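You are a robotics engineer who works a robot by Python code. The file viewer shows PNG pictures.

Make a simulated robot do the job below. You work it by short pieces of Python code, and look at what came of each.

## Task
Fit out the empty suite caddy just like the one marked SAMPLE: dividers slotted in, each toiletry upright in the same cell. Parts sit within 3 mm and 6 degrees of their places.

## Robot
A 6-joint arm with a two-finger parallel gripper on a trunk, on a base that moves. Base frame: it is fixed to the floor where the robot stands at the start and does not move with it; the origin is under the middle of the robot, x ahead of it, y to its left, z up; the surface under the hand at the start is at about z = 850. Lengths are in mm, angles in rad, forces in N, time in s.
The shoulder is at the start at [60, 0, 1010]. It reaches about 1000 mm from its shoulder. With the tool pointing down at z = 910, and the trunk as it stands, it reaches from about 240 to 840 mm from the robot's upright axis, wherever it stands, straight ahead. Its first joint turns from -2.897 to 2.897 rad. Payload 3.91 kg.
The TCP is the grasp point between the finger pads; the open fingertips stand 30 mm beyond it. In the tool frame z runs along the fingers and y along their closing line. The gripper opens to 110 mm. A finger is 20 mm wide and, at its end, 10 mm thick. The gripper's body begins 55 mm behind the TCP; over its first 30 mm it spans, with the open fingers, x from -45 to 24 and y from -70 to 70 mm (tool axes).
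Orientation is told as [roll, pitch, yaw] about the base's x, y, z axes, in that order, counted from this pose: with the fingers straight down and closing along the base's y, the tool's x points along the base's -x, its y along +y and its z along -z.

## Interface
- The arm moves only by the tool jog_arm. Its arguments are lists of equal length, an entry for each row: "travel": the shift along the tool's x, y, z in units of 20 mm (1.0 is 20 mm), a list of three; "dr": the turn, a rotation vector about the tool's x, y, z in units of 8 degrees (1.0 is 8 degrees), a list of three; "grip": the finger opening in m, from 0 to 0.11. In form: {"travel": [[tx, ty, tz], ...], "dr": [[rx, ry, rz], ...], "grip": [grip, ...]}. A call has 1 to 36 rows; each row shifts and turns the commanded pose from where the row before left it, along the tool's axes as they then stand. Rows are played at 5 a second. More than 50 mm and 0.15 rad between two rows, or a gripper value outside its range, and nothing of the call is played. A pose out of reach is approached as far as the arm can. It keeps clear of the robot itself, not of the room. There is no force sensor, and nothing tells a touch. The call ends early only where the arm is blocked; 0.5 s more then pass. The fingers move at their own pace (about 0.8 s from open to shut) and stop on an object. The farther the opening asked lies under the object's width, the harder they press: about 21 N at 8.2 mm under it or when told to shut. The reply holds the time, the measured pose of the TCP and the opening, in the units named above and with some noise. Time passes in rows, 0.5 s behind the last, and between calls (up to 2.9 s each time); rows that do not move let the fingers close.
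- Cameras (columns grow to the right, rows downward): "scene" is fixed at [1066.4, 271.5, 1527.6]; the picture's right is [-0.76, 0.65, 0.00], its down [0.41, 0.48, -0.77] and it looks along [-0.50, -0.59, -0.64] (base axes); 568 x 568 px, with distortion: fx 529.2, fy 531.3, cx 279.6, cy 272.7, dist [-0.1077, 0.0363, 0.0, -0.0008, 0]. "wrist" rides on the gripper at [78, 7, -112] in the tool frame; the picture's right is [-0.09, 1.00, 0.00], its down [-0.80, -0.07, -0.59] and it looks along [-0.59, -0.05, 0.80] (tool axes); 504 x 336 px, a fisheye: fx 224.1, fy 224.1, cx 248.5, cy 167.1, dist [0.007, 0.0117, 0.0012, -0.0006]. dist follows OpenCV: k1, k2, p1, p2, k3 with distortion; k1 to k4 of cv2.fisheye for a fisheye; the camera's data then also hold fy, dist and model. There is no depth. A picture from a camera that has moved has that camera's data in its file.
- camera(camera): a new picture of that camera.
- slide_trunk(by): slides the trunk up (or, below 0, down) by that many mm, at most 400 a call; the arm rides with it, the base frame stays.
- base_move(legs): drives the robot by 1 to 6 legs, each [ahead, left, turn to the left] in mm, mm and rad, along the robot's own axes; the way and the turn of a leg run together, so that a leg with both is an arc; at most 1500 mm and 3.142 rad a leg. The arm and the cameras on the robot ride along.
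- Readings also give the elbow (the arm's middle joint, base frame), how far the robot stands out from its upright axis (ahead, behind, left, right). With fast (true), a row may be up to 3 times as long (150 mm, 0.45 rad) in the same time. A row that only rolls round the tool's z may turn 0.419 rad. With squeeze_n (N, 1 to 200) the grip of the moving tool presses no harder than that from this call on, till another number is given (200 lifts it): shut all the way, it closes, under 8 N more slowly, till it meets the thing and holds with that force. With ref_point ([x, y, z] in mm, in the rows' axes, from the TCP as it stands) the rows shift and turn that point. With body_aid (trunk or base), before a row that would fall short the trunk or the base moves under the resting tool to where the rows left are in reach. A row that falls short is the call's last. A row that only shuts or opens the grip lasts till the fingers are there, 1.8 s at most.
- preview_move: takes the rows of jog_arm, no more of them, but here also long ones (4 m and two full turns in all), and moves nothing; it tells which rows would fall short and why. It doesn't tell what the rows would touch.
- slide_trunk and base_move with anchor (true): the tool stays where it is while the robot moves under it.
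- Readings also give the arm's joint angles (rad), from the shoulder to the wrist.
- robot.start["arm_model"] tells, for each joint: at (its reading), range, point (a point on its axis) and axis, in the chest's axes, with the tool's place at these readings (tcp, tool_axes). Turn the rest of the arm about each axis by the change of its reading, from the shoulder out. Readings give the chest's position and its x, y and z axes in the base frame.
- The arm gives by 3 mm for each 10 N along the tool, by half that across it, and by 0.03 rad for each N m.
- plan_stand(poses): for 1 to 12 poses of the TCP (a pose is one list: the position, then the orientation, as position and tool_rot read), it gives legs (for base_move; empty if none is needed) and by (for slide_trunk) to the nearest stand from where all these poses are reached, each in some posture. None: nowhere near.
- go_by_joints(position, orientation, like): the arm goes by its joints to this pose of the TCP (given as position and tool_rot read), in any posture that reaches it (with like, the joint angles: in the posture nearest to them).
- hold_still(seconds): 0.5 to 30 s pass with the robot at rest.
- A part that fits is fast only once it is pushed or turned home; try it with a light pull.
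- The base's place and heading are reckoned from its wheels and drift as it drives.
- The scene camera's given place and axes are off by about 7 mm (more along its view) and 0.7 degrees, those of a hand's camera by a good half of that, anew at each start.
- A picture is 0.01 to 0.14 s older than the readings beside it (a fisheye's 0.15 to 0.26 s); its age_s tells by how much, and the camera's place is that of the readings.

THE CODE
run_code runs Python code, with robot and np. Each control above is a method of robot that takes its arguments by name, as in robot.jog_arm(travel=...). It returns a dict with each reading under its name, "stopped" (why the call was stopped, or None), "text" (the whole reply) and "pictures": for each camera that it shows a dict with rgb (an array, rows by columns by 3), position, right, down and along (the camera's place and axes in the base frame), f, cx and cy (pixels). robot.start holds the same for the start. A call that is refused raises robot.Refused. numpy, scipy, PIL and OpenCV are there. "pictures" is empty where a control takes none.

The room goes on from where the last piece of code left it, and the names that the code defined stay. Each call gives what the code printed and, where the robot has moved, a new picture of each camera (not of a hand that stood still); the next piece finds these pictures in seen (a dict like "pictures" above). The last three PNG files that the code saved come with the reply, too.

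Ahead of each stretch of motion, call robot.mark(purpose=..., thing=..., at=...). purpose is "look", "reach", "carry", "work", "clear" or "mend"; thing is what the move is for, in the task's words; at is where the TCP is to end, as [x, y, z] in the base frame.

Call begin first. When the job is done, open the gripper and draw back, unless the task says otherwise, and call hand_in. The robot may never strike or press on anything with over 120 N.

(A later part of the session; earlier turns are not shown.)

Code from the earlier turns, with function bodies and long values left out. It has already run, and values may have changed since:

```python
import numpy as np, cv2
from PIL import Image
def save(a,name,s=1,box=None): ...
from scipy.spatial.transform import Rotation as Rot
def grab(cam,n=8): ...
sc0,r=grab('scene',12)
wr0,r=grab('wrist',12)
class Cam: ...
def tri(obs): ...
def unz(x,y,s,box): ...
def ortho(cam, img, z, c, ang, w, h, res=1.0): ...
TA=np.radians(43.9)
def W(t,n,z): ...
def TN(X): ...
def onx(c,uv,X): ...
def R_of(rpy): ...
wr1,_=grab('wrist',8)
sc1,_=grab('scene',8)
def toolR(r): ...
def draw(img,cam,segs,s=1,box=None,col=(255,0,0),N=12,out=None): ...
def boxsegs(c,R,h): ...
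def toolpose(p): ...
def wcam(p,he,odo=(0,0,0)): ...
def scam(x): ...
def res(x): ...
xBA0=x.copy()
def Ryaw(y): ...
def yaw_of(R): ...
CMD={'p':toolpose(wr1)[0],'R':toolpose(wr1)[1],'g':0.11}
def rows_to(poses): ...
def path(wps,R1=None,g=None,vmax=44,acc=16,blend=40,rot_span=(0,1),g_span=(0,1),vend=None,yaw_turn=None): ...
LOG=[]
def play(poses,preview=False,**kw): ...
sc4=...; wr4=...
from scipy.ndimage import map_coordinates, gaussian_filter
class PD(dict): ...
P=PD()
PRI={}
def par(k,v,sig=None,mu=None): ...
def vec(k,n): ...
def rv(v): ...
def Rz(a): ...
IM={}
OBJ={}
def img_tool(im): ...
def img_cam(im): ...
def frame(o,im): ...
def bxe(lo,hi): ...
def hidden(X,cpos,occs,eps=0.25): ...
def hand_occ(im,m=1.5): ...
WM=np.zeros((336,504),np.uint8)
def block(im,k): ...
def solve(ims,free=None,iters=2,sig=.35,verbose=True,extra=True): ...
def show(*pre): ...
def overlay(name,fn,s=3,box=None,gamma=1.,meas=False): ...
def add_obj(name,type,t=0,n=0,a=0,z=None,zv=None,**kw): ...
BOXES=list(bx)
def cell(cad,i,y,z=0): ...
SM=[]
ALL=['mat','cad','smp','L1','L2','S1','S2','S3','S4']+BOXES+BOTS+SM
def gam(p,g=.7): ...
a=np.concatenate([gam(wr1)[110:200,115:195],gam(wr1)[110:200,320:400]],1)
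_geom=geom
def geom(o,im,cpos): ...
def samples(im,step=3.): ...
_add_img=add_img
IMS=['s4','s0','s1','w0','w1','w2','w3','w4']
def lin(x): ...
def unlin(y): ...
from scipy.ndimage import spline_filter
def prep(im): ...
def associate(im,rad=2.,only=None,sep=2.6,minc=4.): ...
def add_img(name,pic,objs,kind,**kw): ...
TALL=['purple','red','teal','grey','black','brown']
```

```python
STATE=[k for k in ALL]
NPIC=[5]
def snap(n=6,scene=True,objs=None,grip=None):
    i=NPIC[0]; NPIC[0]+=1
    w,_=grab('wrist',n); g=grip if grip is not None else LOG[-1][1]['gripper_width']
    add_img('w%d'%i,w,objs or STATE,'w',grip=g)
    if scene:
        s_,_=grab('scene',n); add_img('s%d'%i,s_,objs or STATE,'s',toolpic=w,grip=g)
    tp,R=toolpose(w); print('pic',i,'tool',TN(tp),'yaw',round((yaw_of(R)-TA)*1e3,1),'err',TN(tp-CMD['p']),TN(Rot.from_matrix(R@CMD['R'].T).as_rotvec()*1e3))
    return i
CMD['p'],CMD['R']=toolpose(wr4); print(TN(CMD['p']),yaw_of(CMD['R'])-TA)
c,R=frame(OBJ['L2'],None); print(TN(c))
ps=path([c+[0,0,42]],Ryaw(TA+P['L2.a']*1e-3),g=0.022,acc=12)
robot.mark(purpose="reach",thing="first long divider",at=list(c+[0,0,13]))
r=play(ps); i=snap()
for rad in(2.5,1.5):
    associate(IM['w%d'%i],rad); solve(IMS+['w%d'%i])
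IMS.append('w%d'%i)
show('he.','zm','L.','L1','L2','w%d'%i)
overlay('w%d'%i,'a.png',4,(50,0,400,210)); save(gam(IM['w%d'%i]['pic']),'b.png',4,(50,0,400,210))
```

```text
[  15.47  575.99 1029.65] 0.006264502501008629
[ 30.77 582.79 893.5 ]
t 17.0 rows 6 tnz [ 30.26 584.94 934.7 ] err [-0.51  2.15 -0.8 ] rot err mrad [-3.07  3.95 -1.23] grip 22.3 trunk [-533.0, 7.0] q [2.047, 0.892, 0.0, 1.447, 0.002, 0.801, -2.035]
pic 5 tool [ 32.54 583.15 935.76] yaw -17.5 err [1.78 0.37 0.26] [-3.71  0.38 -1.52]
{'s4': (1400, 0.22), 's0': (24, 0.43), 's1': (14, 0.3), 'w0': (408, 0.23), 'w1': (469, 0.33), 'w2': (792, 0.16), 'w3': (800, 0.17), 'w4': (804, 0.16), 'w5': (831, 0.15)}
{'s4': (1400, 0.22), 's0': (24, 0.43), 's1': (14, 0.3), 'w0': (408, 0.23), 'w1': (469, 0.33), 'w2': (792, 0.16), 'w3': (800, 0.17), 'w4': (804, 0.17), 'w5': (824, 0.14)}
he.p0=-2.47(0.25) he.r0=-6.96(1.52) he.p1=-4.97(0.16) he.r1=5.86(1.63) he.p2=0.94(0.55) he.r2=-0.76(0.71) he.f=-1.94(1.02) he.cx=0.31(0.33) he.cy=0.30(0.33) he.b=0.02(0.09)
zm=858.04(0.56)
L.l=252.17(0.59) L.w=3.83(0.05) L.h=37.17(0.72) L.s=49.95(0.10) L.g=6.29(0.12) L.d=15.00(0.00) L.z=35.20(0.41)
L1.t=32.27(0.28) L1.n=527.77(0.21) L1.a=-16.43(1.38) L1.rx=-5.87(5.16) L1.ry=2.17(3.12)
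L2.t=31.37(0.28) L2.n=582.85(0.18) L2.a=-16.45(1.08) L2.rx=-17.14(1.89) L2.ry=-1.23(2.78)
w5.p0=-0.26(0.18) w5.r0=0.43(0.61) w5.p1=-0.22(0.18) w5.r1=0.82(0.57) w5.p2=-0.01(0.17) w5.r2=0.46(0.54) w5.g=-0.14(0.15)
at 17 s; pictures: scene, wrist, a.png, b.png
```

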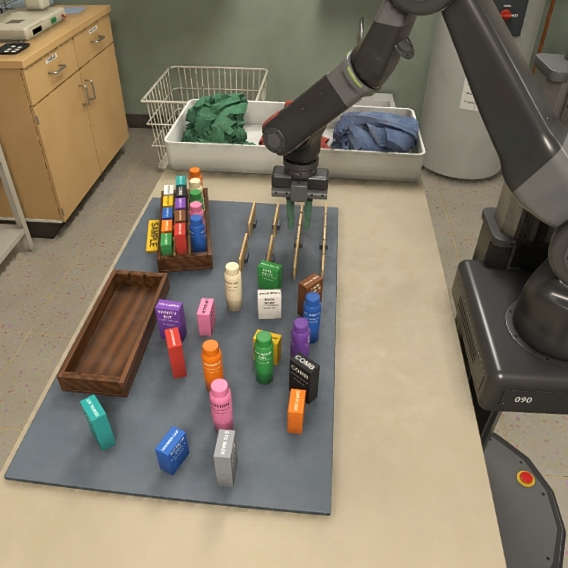

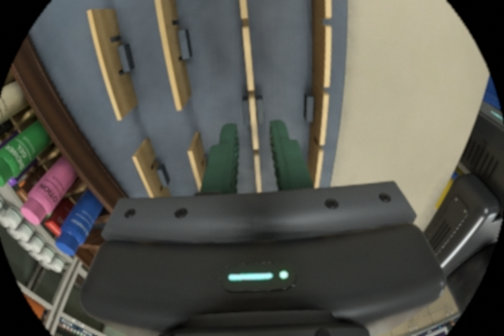

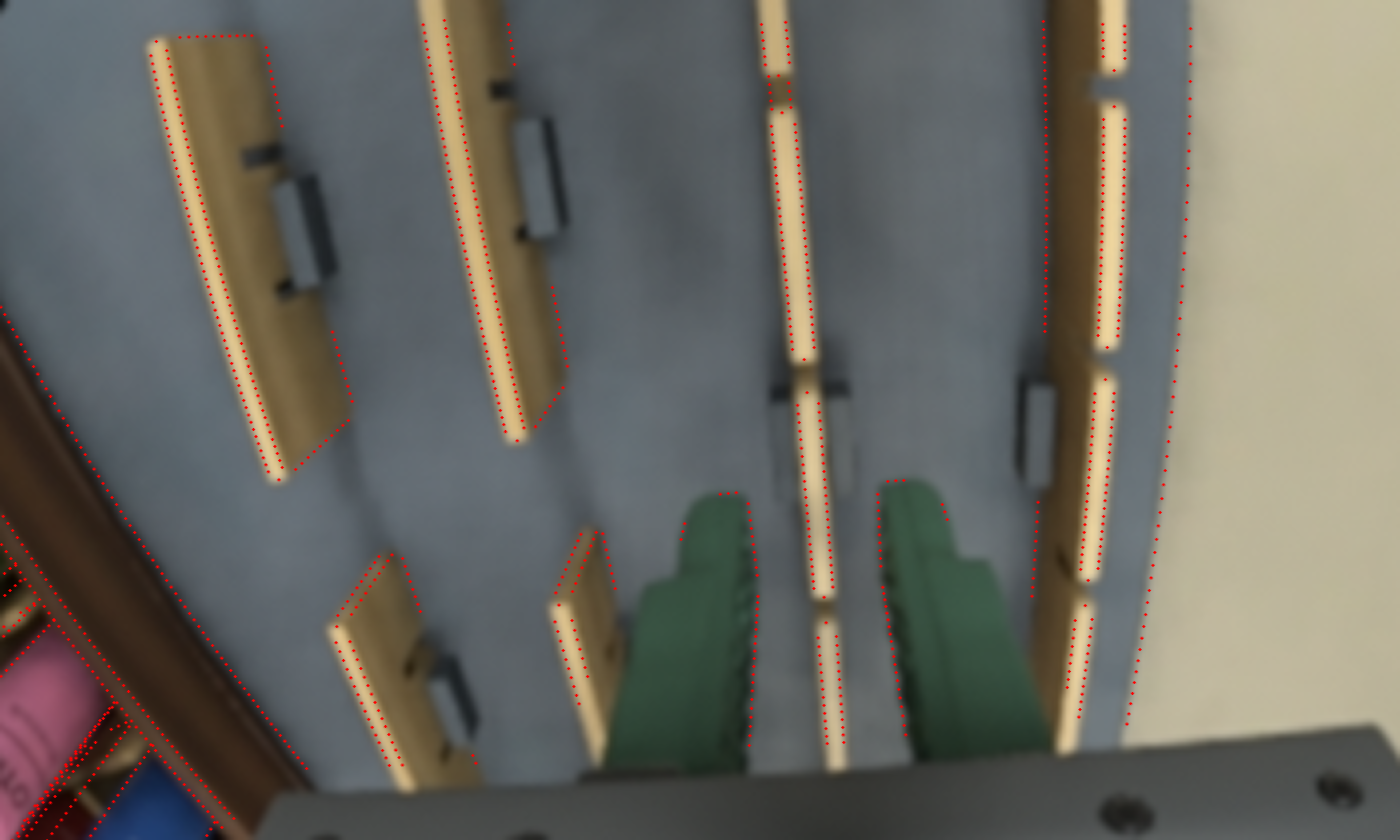

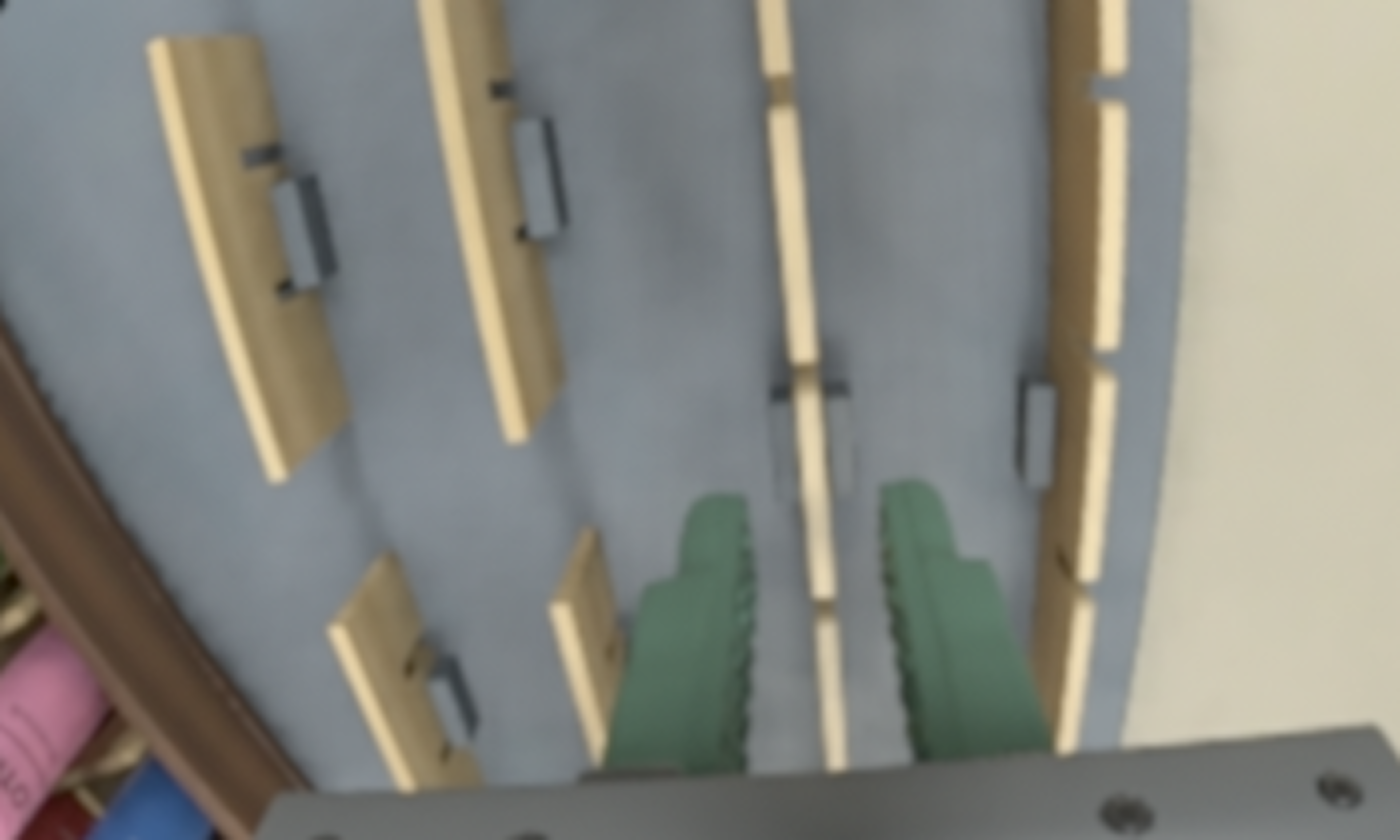

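```python
print(list(r['pictures']), TN(toolpose(r['pictures']['wrist'])[0]) if 'wrist' in r['pictures'] else None, TN(toolpose(seen['wrist'])[0]))
def sync(i=None):
    im=IM['w%d'%(NPIC[0]-1 if i is None else i)]; CMD['p'],CMD['R']=img_tool(im)
sync()
c,R=frame(OBJ['L2'],None)
ps=path([c+[0,0,13]],Ryaw(TA+P['L2.a']*1e-3),acc=8)
ps.append((ps[-1][0],ps[-1][1],ps[-1][2])); ps.append((ps[-1][0],ps[-1][1],0.0))
r=play(ps); i=snap()
save(gam(IM['w%d'%i]['pic']),'b.png',4,(50,0,400,210))
```

```text
[] None [ 32.54 583.15 935.76]
t 18.8 rows 6 tnz [ 30.39 584.8  906.7 ] err [-0.97  1.95  0.46] rot err mrad [ 7.95  3.13 -0.74] grip 3.7 trunk [-533.0, 7.0] q [2.049, 0.949, 0.0, 1.442, -0.003, 0.756, -2.032]
pic 6 tool [ 29.83 583.03 905.7 ] yaw -17.8 err [-1.53  0.18 -0.54] [ 6.29  1.91 -1.33]
at 19 s; pictures: scene, wrist, b.png
```

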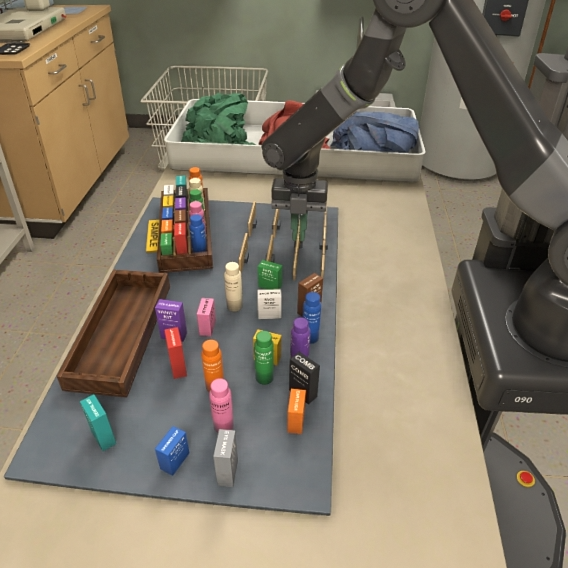

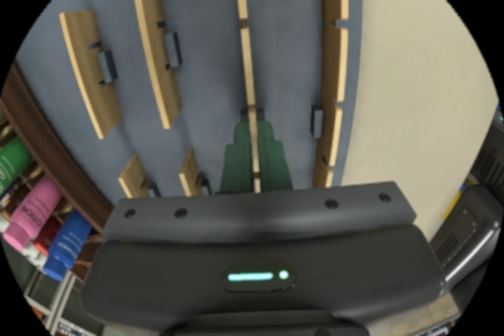

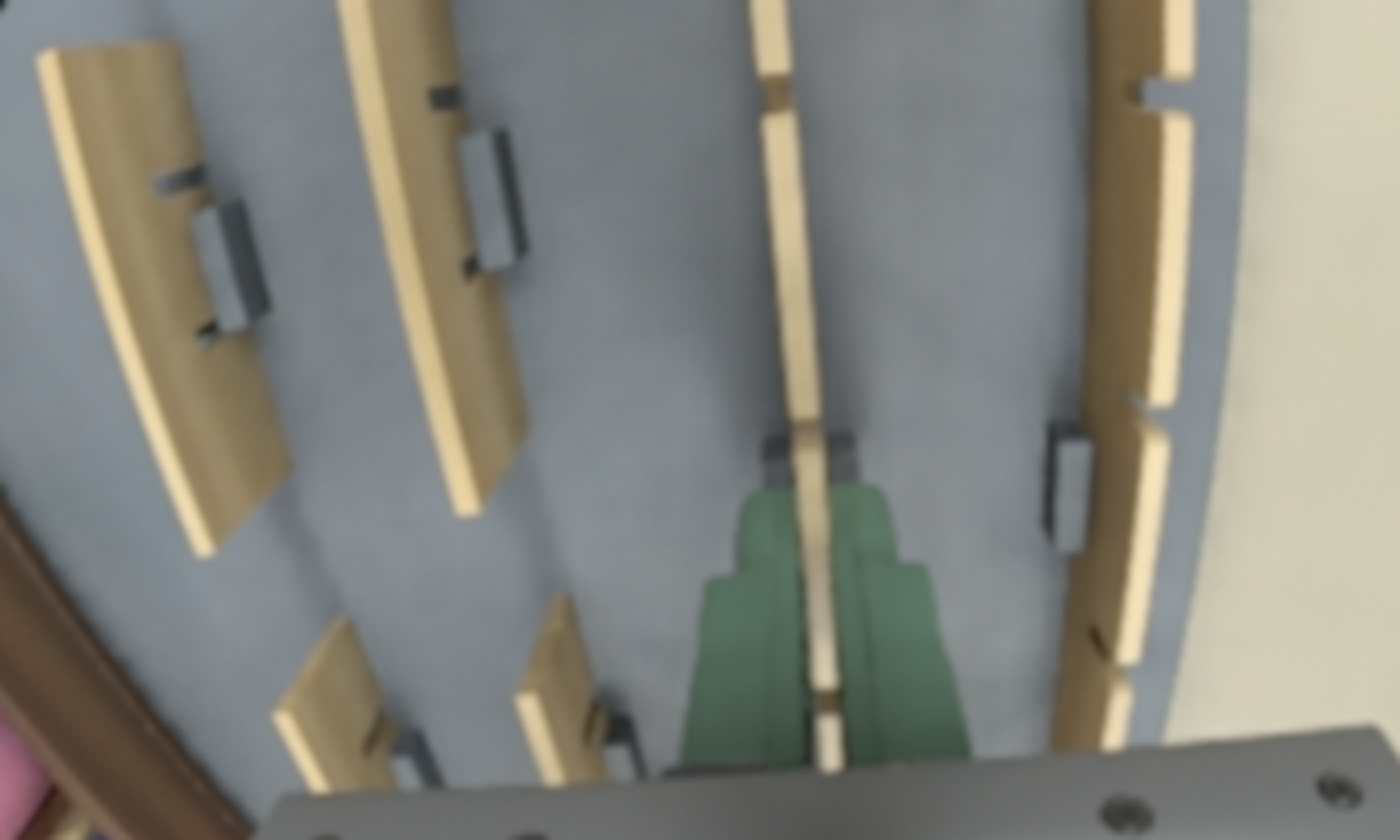

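```python
def to_hand(k,i,name=None):
    name=name or k+'h'; im=IM['w%d'%i]; tp,Rt=img_tool(im); c,R=frame(OBJ[k],im)
    o=dict(OBJ[k]); o.update(name=name,hand=True,dim=o.get('dim',k)); OBJ[name]=o
    p=Rt.T@(c-tp); a=Rot.from_matrix((Rt@np.diag([-1.,1,-1])).T@R).as_rotvec()*1e3
    for j in range(3): par(name+'.p%d'%j,0 if j==1 else p[j],(1,.4,.7)[j])
    if OBJ[k]['type']=='bottle':
        for j in range(3): par(name+'.r%d'%j,0,(10,15,0)[j])
    else:
        # the pads square the part
        base=np.round(a[2]/1e3/np.pi)*np.pi*1e3
        par(name+'.r0',0,6);par(name+'.r1',a[1] if base==0 else 0,6);par(name+'.r2',base,10)
    STATE[STATE.index(k)]=name
    for q in('w','s'):
        if q+str(i) in IM: L=IM[q+str(i)]['objs']; L[L.index(k)]=name
    return name
to_hand('L2',6)
for rad in(2,1.3):
    associate(IM['w6'],rad); solve(IMS+['w6'])
IMS.append('w6'); show('L2','w6','L.','he.')
# from here on CMD is the plain sum of the rows sent
CMD['p']=W(29.9,582.5,906.0); 
print(TN(CMD['p']))
CMD['R']=Rot.from_rotvec(W(3.0,0.5,-1.3)*1e-3).as_matrix()@CMD['R']
ps=path([CMD['p']+[0,0,139],W(296,810,1045)],Ryaw(TA-0.0103),blend=45,rot_span=(.3,1),acc=12)
play(ps,preview=True)
print([TN(p[0]).round(0).tolist() for p in ps])
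```

```text
{'s4': (1400, 0.22), 's0': (24, 0.45), 's1': (14, 0.32), 'w0': (408, 0.23), 'w1': (469, 0.32), 'w2': (792, 0.17), 'w3': (800, 0.17), 'w4': (804, 0.16), 'w5': (824, 0.15), 'w6': (774, 0.15)}
{'s4': (1400, 0.22), 's0': (24, 0.44), 's1': (14, 0.31), 'w0': (408, 0.22), 'w1': (469, 0.32), 'w2': (792, 0.17), 'w3': (800, 0.17), 'w4': (804, 0.17), 'w5': (824, 0.14), 'w6': (790, 0.14)}
L2.t=31.02(0.25) L2.n=582.87(0.15) L2.a=-16.79(1.03) L2.rx=-17.29(1.89) L2.ry=-1.49(2.76) L2h.p0=-0.32(0.58) L2h.p1=0.24(0.07) L2h.p2=13.12(0.60) L2h.r0=-2.01(2.48) L2h.r1=0.62(5.89) L2h.r2=-0.35(1.50)
w6.p0=0.74(0.16) w6.r0=-0.37(0.61) w6.p1=0.66(0.15) w6.r1=0.32(0.54) w6.p2=0.62(0.15) w6.r2=0.60(0.51) w6.g=-0.76(0.17)
L.l=252.33(0.60) L.w=3.82(0.04) L.h=36.52(0.62) L.s=50.02(0.09) L.g=6.35(0.11) L.d=15.00(0.00) L.z=35.07(0.38)
he.p0=-2.73(0.23) he.r0=-5.77(1.48) he.p1=-4.93(0.15) he.r1=5.43(1.58) he.p2=0.73(0.51) he.r2=-0.90(0.71) he.f=-1.36(0.96) he.cx=0.29(0.32) he.cy=0.37(0.33) he.b=0.04(0.08)
[ 29.9 582.5 906. ]
15 rows every row is in reach
[[30.0, 583.0, 912.0], [30.0, 583.0, 928.0], [30.0, 583.0, 956.0], [30.0, 583.0, 994.0], [38.0, 590.0, 1034.0], [68.0, 615.0, 1045.0], [101.0, 643.0, 1045.0], [133.0, 670.0, 1045.0], [165.0, 698.0, 1045.0], [197.0, 725.0, 1045.0], [229.0, 753.0, 1045.0], [258.0, 778.0, 1045.0], [279.0, 796.0, 1045.0], [292.0, 806.0, 1045.0], [296.0, 810.0, 1045.0]]
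at 19 s; pictures: scene, wrist
```

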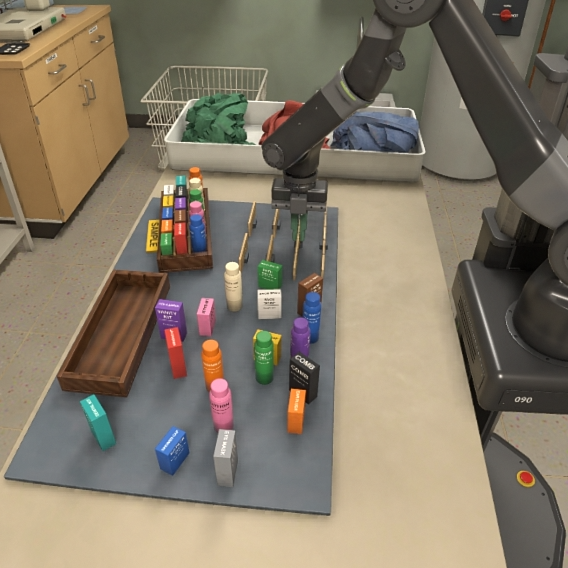

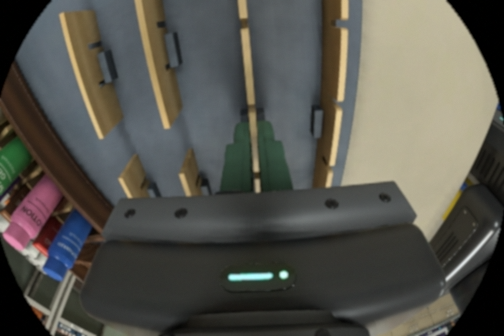

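```python
for i in IM:
    for j in range(3): PRI[i+'.p%d'%j]=(0,.7); PRI[i+'.r%d'%j]=(0,1.5)
def add_img(name,pic,objs,kind,**kw):
    im=_add_img(name,pic,list(objs)+['F'],kind,sp=.7,sr=1.5,**kw); par(name+'.g',0,.3); prep(im); return im
robot.mark(purpose="carry",thing="first long divider into its slots in the empty caddy",at=list(W(331,900,914)))
r=play(ps); i=snap(8)
save(gam(IM['w%d'%i]['pic'],.6),'a.png',7,(130,0,330,200)); overlay('w%d'%i,'b.png',3,(0,0,504,230)); save(gam(IM['s%d'%i]['pic']),'c.png',4,(40,120,320,420))
```

```text
t 22.2 rows 15 tnz [ 295.61  809.77 1045.1 ] err [-0.39 -0.23  0.1 ] rot err mrad [4.   0.03 3.1 ] grip 3.4 trunk [-533.0, 7.0] q [1.525, 0.986, 0.0, 0.866, -0.002, 1.292, -1.52]
pic 7 tool [ 295.19  810.95 1044.27] yaw -7.5 err [-0.81  0.95 -0.73] [2.42 1.17 2.78]
at 22 s; pictures: scene, wrist, a.png, b.png, c.png
```

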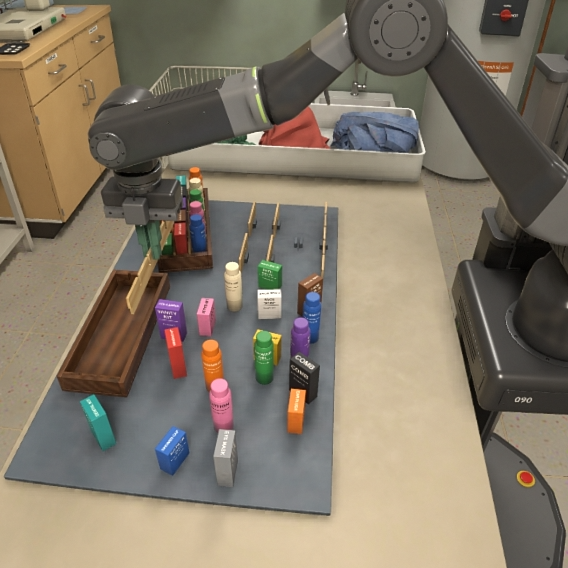

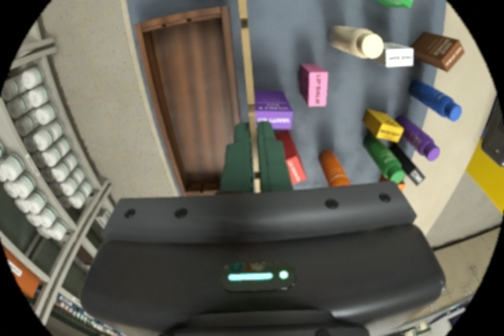

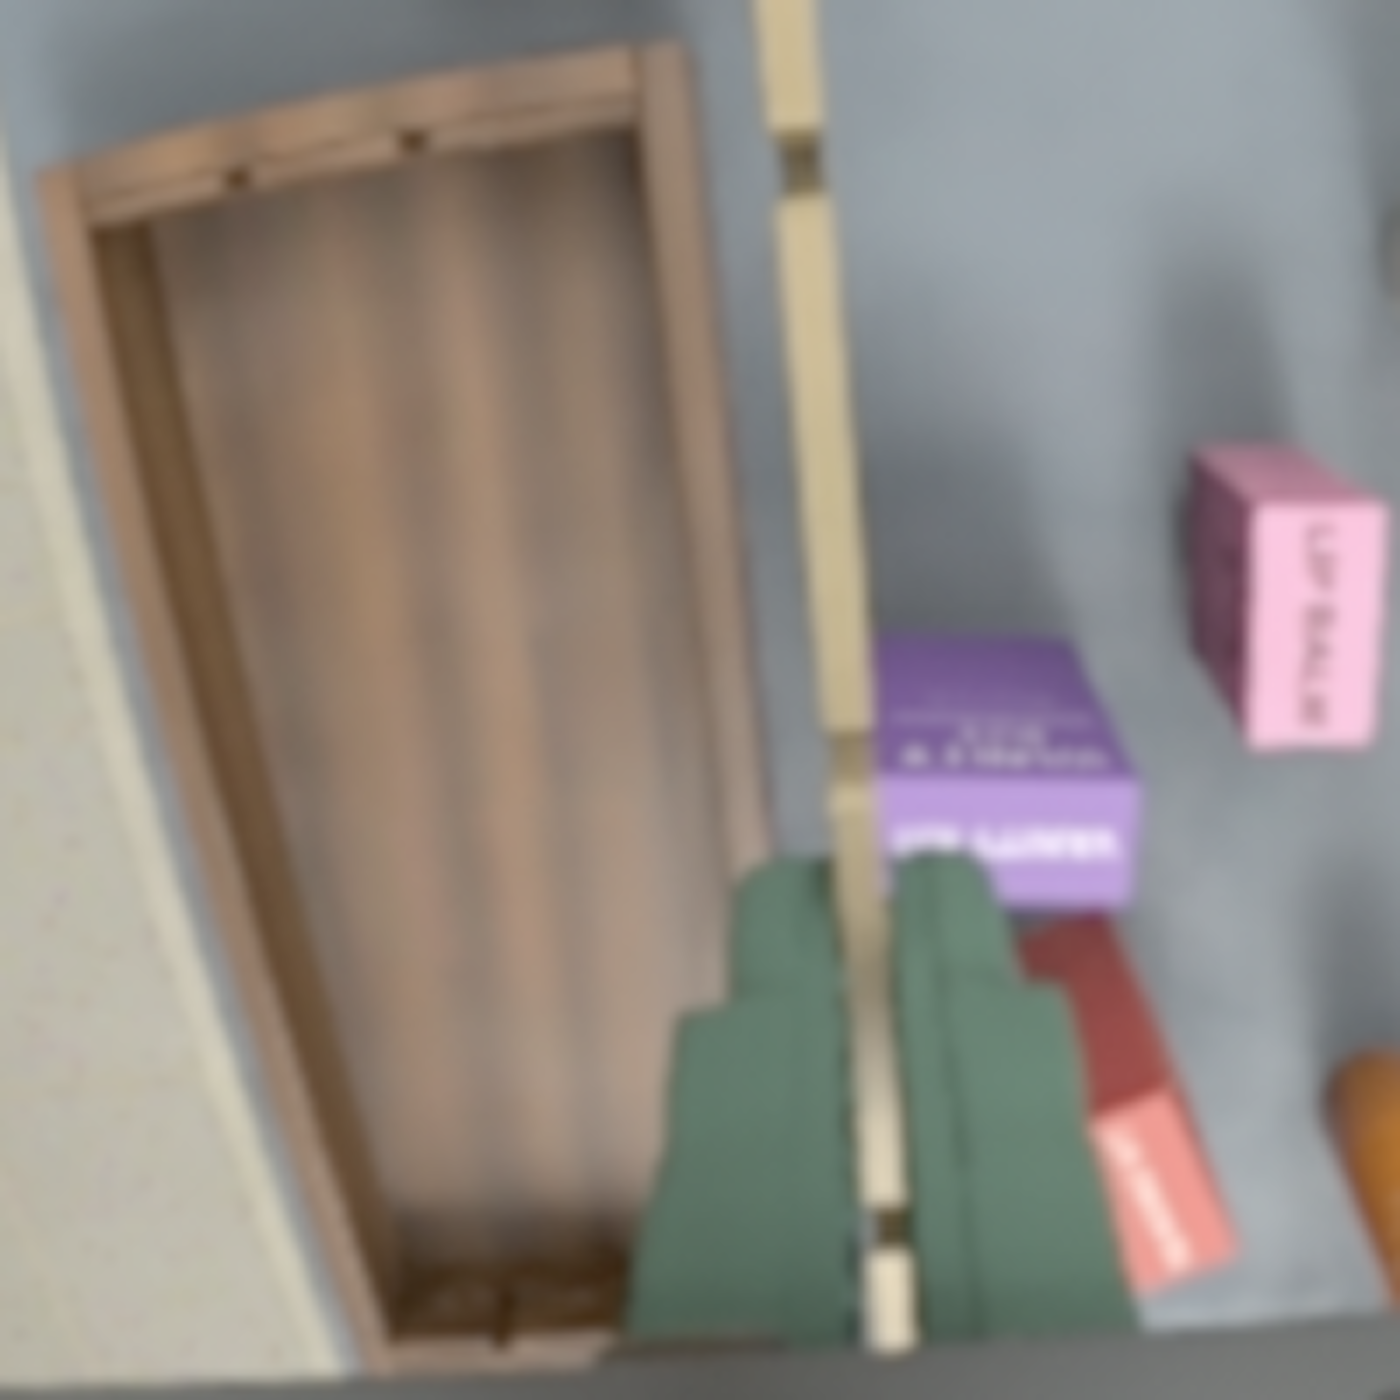

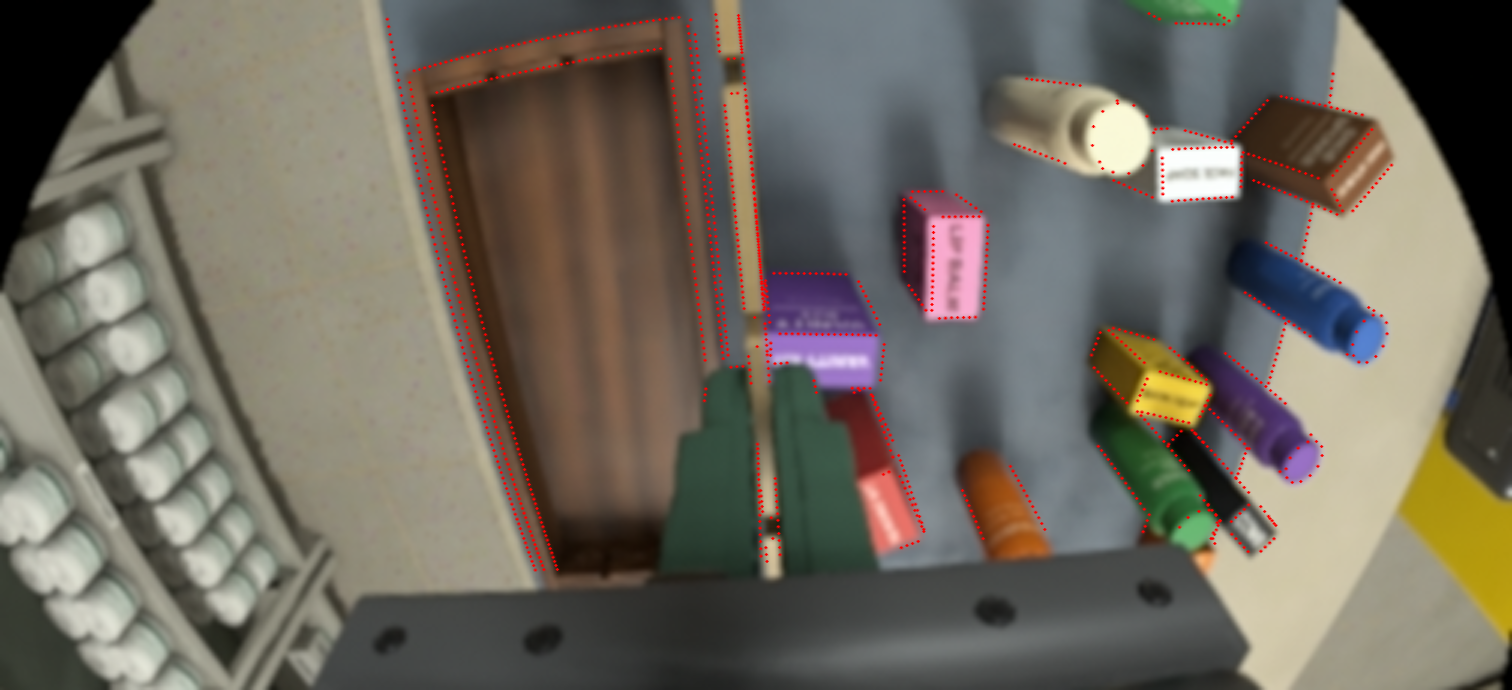

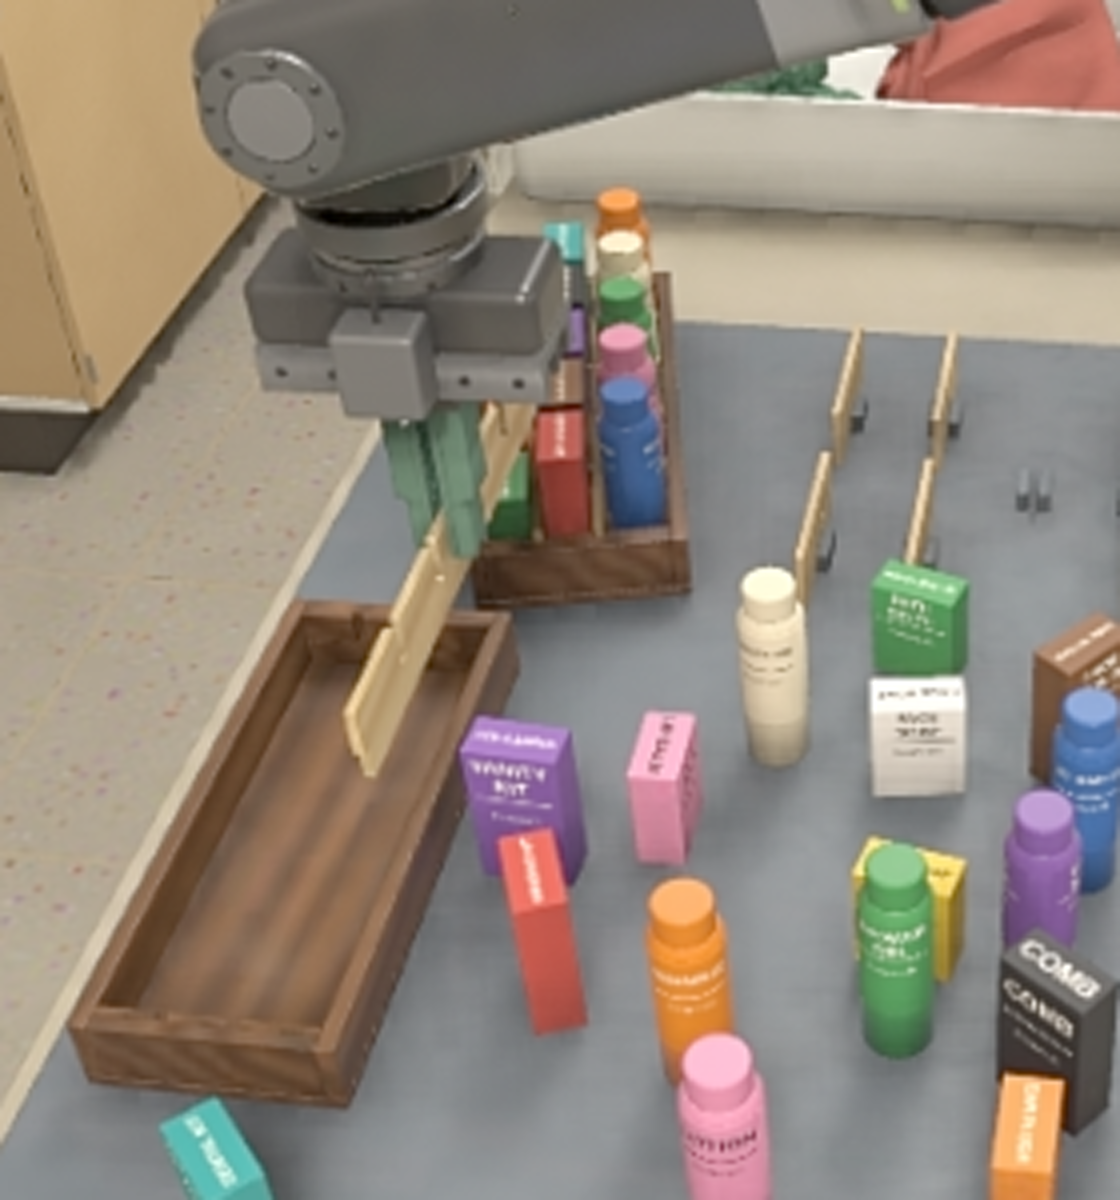

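```python
WM[:]=0; cv2.circle(WM,(249,167),243,1,-1)
cv2.fillPoly(WM,[np.array([(114,195),(184,194),(250,190),(398,178),(422,213),(452,280),(452,336),(74,336),(74,290),(97,230)])],0); WM[:3]=0;WM[-4:]=0
IMS+=['w7','s7']
IM['s7']['objs']=['L2h','F','cad']; 
m=np.ones((568,568),np.uint8); m[:225,:190]=0; IM['s7']['mask']=m
for rad in(3,2.5,2,1.5,1.2):
    for i in IMS: associate(IM[i],rad)
    solve(IMS)
show('sc.','he.','odo','F.','zm','L.','S.','C.','B.','tall','low','cad','smp','L1','L2','w4','w5','w6','w7','s7')
def rect(name,c,ex,ey,w,h,res=.1,g=.6):
    im=IM[name]; cam=img_cam(im); a=np.arange(int(w/res)+1)*res-w/2; b=np.arange(int(h/res)+1)*res-h/2
    X=c+a[None,:,None]*ex+b[:,None,None]*ey; uv=cam.proj(X).astype(np.float32)
    f=cv2.remap(im['pic']['f32'].astype(np.float32),uv[...,0],uv[...,1],cv2.INTER_CUBIC)
    return np.clip(255*(np.maximum(f,0)/255)**g,0,255).astype(np.uint8)
def ticks(a,w,h,res,st=10):
    a=a.copy()
    for v in np.arange(-200,201,st):
        x=int(round((v+w/2)/res)); y=int(round((v+h/2)/res)); L=14 if v else 30
        if 0<=x<a.shape[1]: a[:L,x]=(255,0,0); a[-L:,x]=(255,0,0)
        if 0<=y<a.shape[0]: a[y,:L]=(255,0,0); a[y,-L:]=(255,0,0)
    return a
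c,R=frame(OBJ['cad'],None); li=P['C.l']/2-P['C.e']
out=[ticks(rect(n,c+R[:,0]*sg*li,R[:,1],R[:,0],130,32),130,32,.1) for n in('w7','s4') for sg in(-1,1)]
Image.fromarray(np.concatenate(out,0)).save('a.png')
overlay('w7','b.png',4,(110,0,480,210)); overlay('s7','c.png',10,(110,190,200,330))
```

```text
{'s4': (1440, 0.26), 's0': (26, 0.48), 's1': (14, 0.17), 'w0': (421, 0.22), 'w1': (506, 0.33), 'w2': (821, 0.18), 'w3': (830, 0.19), 'w4': (822, 0.18), 'w5': (835, 0.14), 'w6': (823, 0.12), 'w7': (779, 0.25), 's7': (303, 0.28)}
{'s4': (1401, 0.25), 's0': (26, 0.47), 's1': (14, 0.19), 'w0': (422, 0.23), 'w1': (501, 0.32), 'w2': (819, 0.18), 'w3': (828, 0.18), 'w4': (815, 0.18), 'w5': (838, 0.14), 'w6': (819, 0.13), 'w7': (772, 0.23), 's7': (302, 0.28)}
{'s4': (1394, 0.24), 's0': (25, 0.42), 's1': (14, 0.18), 'w0': (419, 0.23), 'w1': (494, 0.31), 'w2': (813, 0.17), 'w3': (821, 0.18), 'w4': (811, 0.18), 'w5': (835, 0.13), 'w6': (819, 0.12), 'w7': (767, 0.23), 's7': (298, 0.27)}
{'s4': (1386, 0.23), 's0': (25, 0.43), 's1': (14, 0.18), 'w0': (418, 0.22), 'w1': (487, 0.3), 'w2': (798, 0.17), 'w3': (815, 0.17), 'w4': (807, 0.17), 'w5': (836, 0.13), 'w6': (817, 0.12), 'w7': (762, 0.22), 's7': (296, 0.28)}
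{'s4': (1382, 0.23), 's0': (25, 0.44), 's1': (14, 0.18), 'w0': (418, 0.22), 'w1': (476, 0.29), 'w2': (790, 0.17), 'w3': (799, 0.17), 'w4': (805, 0.17), 'w5': (828, 0.14), 'w6': (808, 0.12), 'w7': (759, 0.22), 's7': (295, 0.27)}
sc.p0=10.40(1.25) sc.r0=7.35(0.96) sc.p1=-2.17(1.35) sc.r1=16.51(1.23) sc.p2=5.88(1.27) sc.r2=1.42(0.80) sc.f=-1.61(1.59) sc.cx=-0.05(0.39) sc.cy=0.03(0.39) sc.b=0.06(0.05)
he.p0=-2.63(0.22) he.r0=-6.66(1.43) he.p1=-4.95(0.14) he.r1=4.23(1.47) he.p2=0.86(0.47) he.r2=-1.34(0.74) he.f=-0.25(1.00) he.cx=-0.02(0.30) he.cy=0.38(0.31) he.b=-0.09(0.06)
odoA0=1.84(0.99) odoB0=0.89(0.66) odoA1=2.53(1.05) odoB1=2.32(0.74) odoA2=-8.20(1.76) odoB2=-2.00(1.09)
F.g=0.25(0.14) F.w=9.61(0.06) F.z=29.84(0.36) F.t=10.14(0.10)
zm=857.83(0.55)
L.l=252.22(0.62) L.w=3.86(0.03) L.h=36.37(0.56) L.s=49.96(0.10) L.g=6.27(0.09) L.d=15.00(0.00) L.z=35.23(0.38)
S.l=92.54(0.21) S.h=36.46(0.53) S.z=35.30(0.28)
C.l=269.12(0.36) C.w=109.74(0.20) C.h=36.28(0.14) C.e=11.28(0.13) C.s=7.76(0.12) C.f=7.53(0.24)
B.rc=11.75(0.05) B.rb=14.98(0.04) B.h=97.11(0.21) B.hc=13.00(0.00) B.hb=22.00(0.00)
tall.l=41.35(0.14) tall.w=21.74(0.10) tall.h=73.69(0.19)
low.l=41.86(0.14) low.w=21.70(0.10) low.h=51.29(0.18)
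cad.t=330.75(0.52) cad.n=882.74(0.46) cad.a=-13.74(1.35)
smp.t=12.23(0.44) smp.n=835.72(0.41) smp.a=223.29(1.45)
L1.t=31.73(0.39) L1.n=527.99(0.35) L1.a=-16.43(1.43) L1.rx=-6.92(4.96) L1.ry=2.17(2.78)
L2.t=30.82(0.38) L2.n=583.02(0.32) L2.a=-16.30(1.14) L2.rx=-16.61(1.91) L2.ry=-0.36(2.74) L2h.p0=0.73(0.21) L2h.p1=0.19(0.05) L2h.p2=13.01(0.46) L2h.r0=-2.41(1.91) L2h.r1=-3.23(3.75) L2h.r2=-0.86(1.23)
w4.p0=-0.42(0.36) w4.r0=1.15(1.03) w4.p1=-0.39(0.36) w4.r1=0.50(0.87) w4.p2=-0.14(0.29) w4.r2=0.11(0.78) w4.g=0.14(0.14)
w5.p0=-0.72(0.34) w5.r0=1.14(0.98) w5.p1=-0.91(0.33) w5.r1=0.88(0.84) w5.p2=-0.01(0.28) w5.r2=0.62(0.78) w5.g=0.07(0.13)
w6.p0=0.90(0.35) w6.r0=-0.64(1.00) w6.p1=0.58(0.34) w6.r1=0.97(0.85) w6.p2=0.94(0.30) w6.r2=0.64(0.83) w6.g=-0.69(0.16)
w7.p0=-1.86(0.42) w7.r0=-0.53(1.03) w7.p1=0.93(0.43) w7.r1=0.51(1.00) w7.p2=-0.34(0.32) w7.r2=-0.54(0.99) w7.g=-0.44(0.16)
s7.p0=0.42(0.51) s7.r0=-0.17(1.48) s7.p1=0.29(0.59) s7.r1=0.09(1.48) s7.p2=-0.52(0.59) s7.r2=0.02(1.36) s7.g=0.06(0.29)
at 22 s; pictures: a.png, b.png, c.png
```

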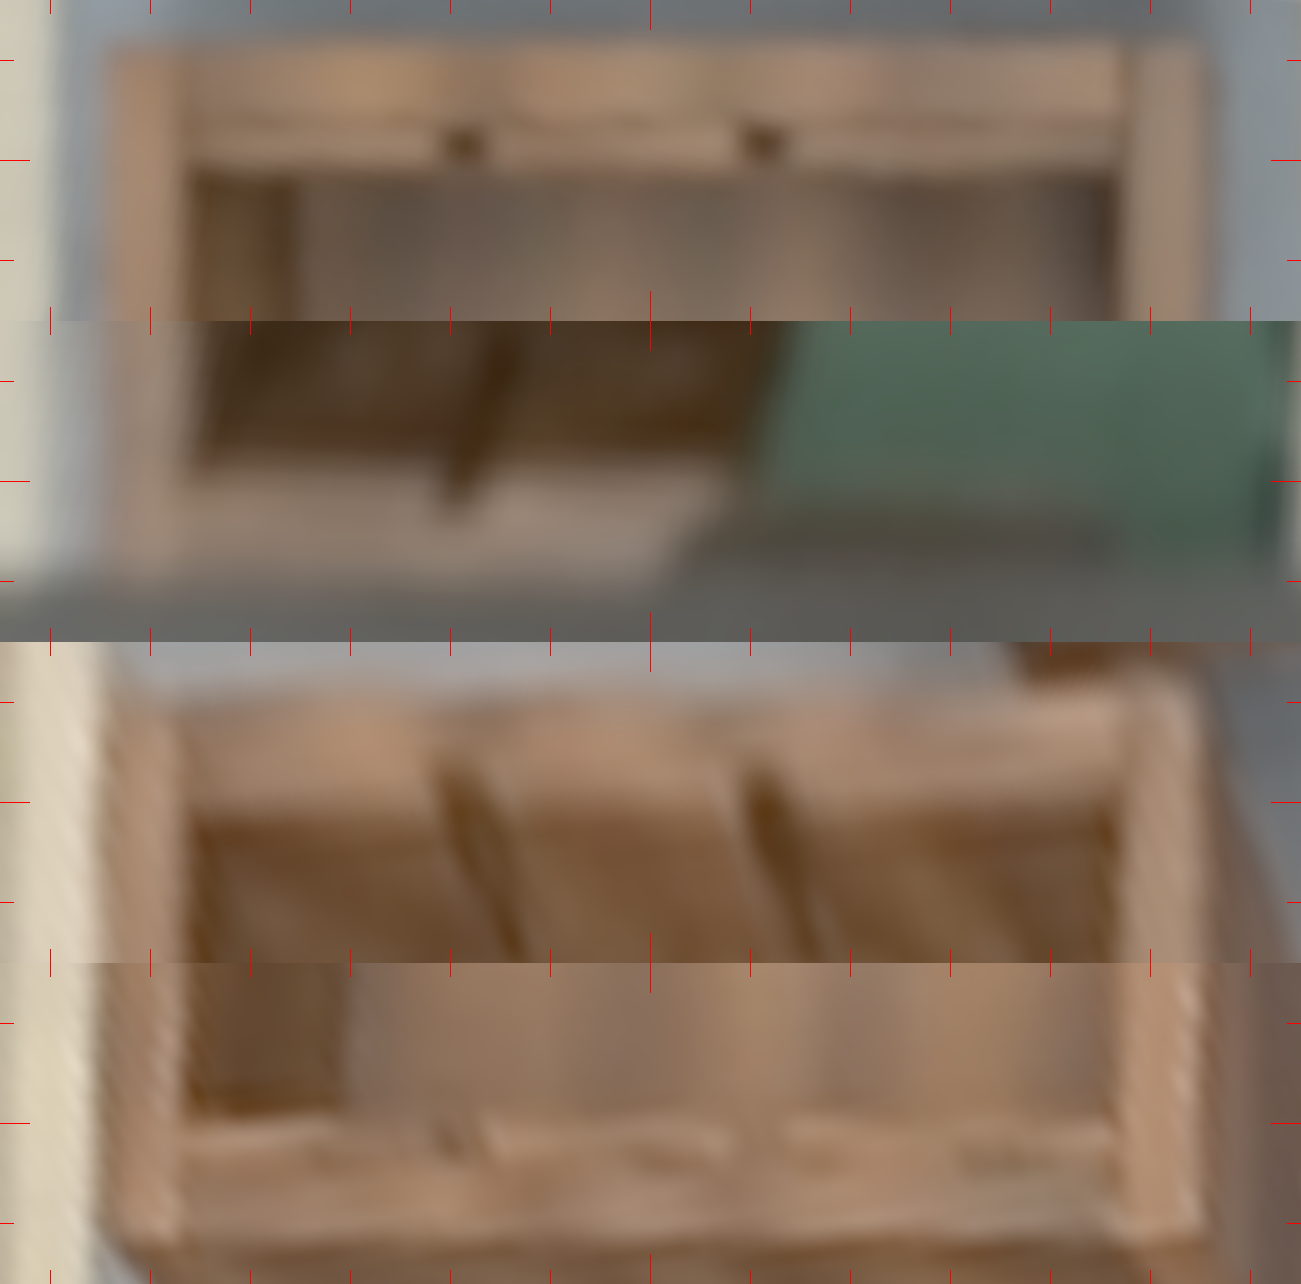

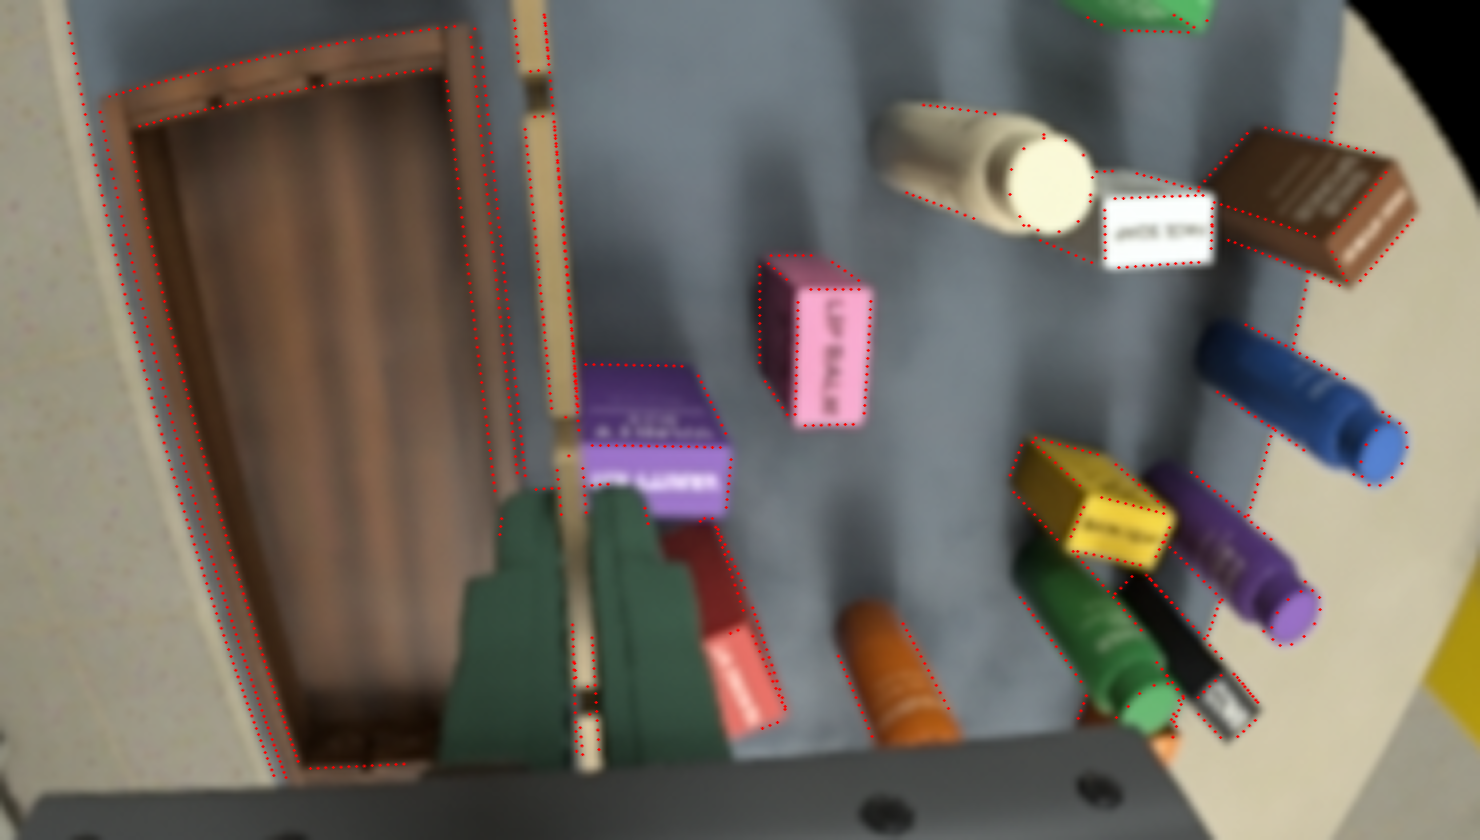

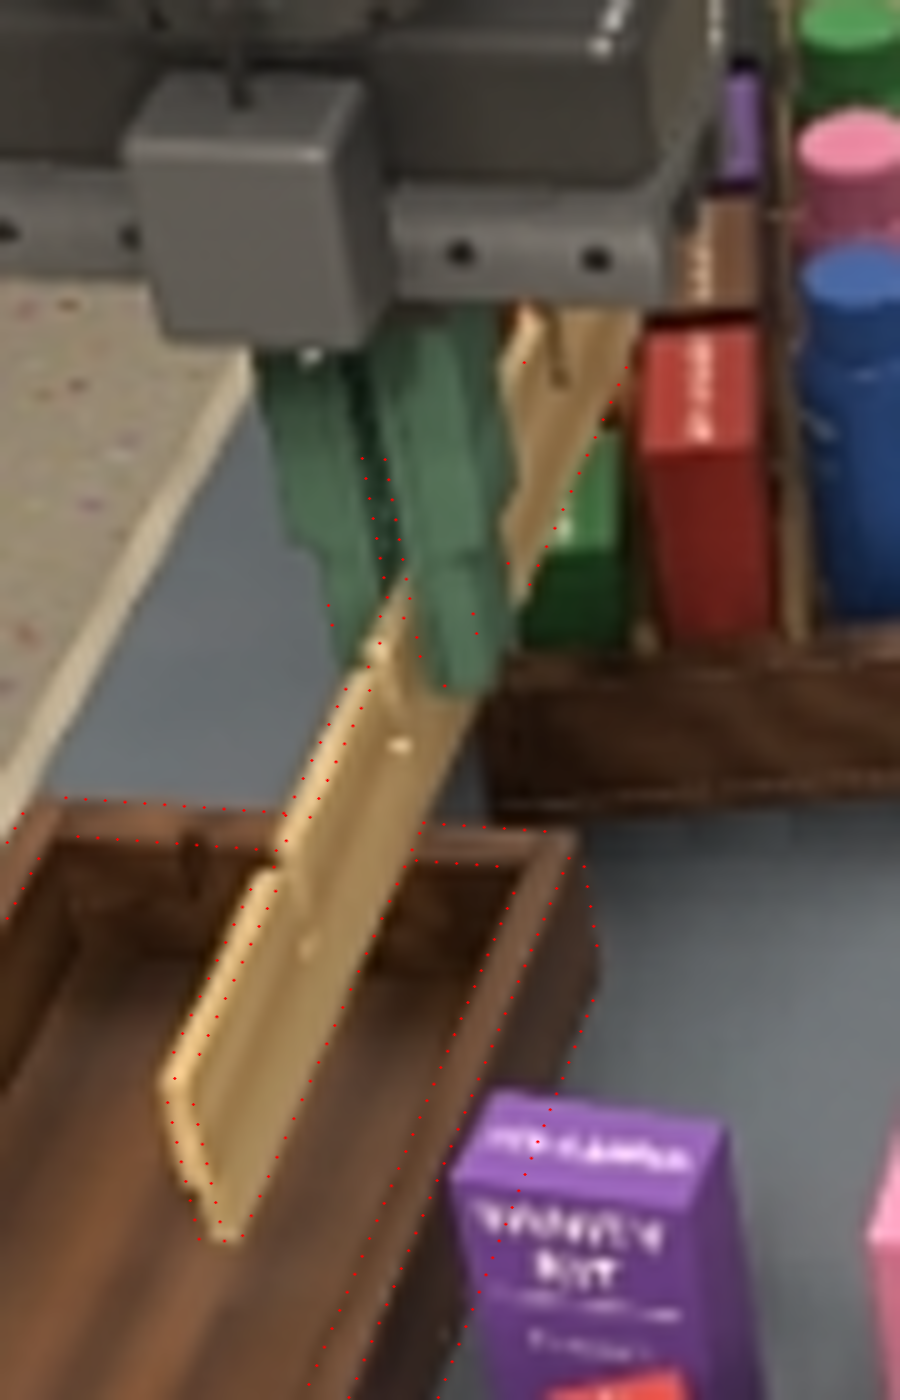

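```python
IMS.remove('s7')
def tool_for(k,c,R):
    """tool pose that puts the held part k at frame c,R"""
    Rh=np.diag([-1.,1,-1])@rv(vec(k+'.r',3)*1e-3); Rt=R@Rh.T
    return c-Rt@vec(k+'.p',3),Rt
def in_cad(x,y,ztop,a=0):
    c,R=frame(OBJ['cad'],None); return c+R@np.array([x,y,ztop]),R@Rz(a)
def rel(k,i):
    c,R=frame(OBJ[k],IM['w%d'%i] if isinstance(i,int) else IM[i]); c0,R0_=frame(OBJ['cad'],None)
    return R0_.T@(c-c0),Rot.from_matrix(R0_.T@R).as_rotvec()*1e3
def offs(i):
    tp,R=img_tool(IM['w%d'%i]); return CMD['p']-tp,CMD['R']@R.T
dp,dR=offs(7); print(TN(dp),TN(Rot.from_matrix(dR).as_rotvec()*1e3))
tp,Rt=tool_for('L2h',*in_cad(0,-19,41.5))
Rt=Ryaw(yaw_of(Rt))
Rt=Rot.from_rotvec(.6*Rot.from_matrix(dR).as_rotvec()).as_matrix()@Rt; tp=tp+.6*dp
ps=path([tp+[0,0,40],tp],Rt,blend=30,acc=10)
r=play(ps); i=snap(8)
IMS.append('w%d'%i)
for rad in(3,2,1.3):
    associate(IM['w%d'%i],rad); solve(IMS,verbose=rad<1.5)
show('he.','zm','C.','cad','L2h','w%d'%i); print(rel('L2h',i))
overlay('w%d'%i,'a.png',4,(80,0,430,210)); save(gam(IM['s%d'%i]['pic']),'c.png',8,(45,220,185,410))
```

```text
[1.51 1.01 1.06] [-2.39 -0.44 -2.24]
t 24.2 rows 8 tnz [331.42 902.93 948.3 ] err [-0.75  0.35 -0.96] rot err mrad [-0.59  2.24  3.02] grip 3.4 trunk [-533.0, 7.0] q [1.484, 1.342, 0.0, 0.398, 0.0, 1.4, -1.477]
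pic 8 tool [331.97 902.43 948.23] yaw -10.1 err [-0.2  -0.15 -1.03] [0.37 1.84 4.11]
{'s4': (1382, 0.26), 's0': (25, 0.47), 's1': (14, 0.19), 'w0': (418, 0.21), 'w1': (476, 0.29), 'w2': (790, 0.18), 'w3': (799, 0.18), 'w4': (805, 0.18), 'w5': (828, 0.15), 'w6': (808, 0.13), 'w7': (759, 0.21), 'w8': (696, 0.27)}
he.p0=-2.61(0.21) he.r0=-7.18(1.34) he.p1=-5.02(0.12) he.r1=4.62(1.37) he.p2=0.90(0.45) he.r2=-1.57(0.71) he.f=0.25(0.86) he.cx=-0.04(0.29) he.cy=0.45(0.29) he.b=-0.12(0.06)
zm=857.03(0.54)
C.l=269.26(0.36) C.w=109.31(0.21) C.h=36.80(0.14) C.e=11.32(0.14) C.s=7.11(0.10) C.f=7.68(0.23)
cad.t=331.01(0.46) cad.n=882.35(0.42) cad.a=-14.05(1.34)
L2h.p0=0.78(0.21) L2h.p1=0.17(0.05) L2h.p2=13.00(0.45) L2h.r0=-1.98(1.65) L2h.r1=-7.99(4.69) L2h.r2=-0.57(1.13)
w8.p0=0.38(0.43) w8.r0=1.03(1.00) w8.p1=-0.20(0.42) w8.r1=-0.04(1.06) w8.p2=1.27(0.33) w8.r2=1.09(0.95) w8.g=-0.40(0.16)
(array([  0.63, -20.3 ,  42.66]), array([ -2.28, -10.31,   4.46]))
at 24 s; pictures: scene, wrist, a.png, c.png
```

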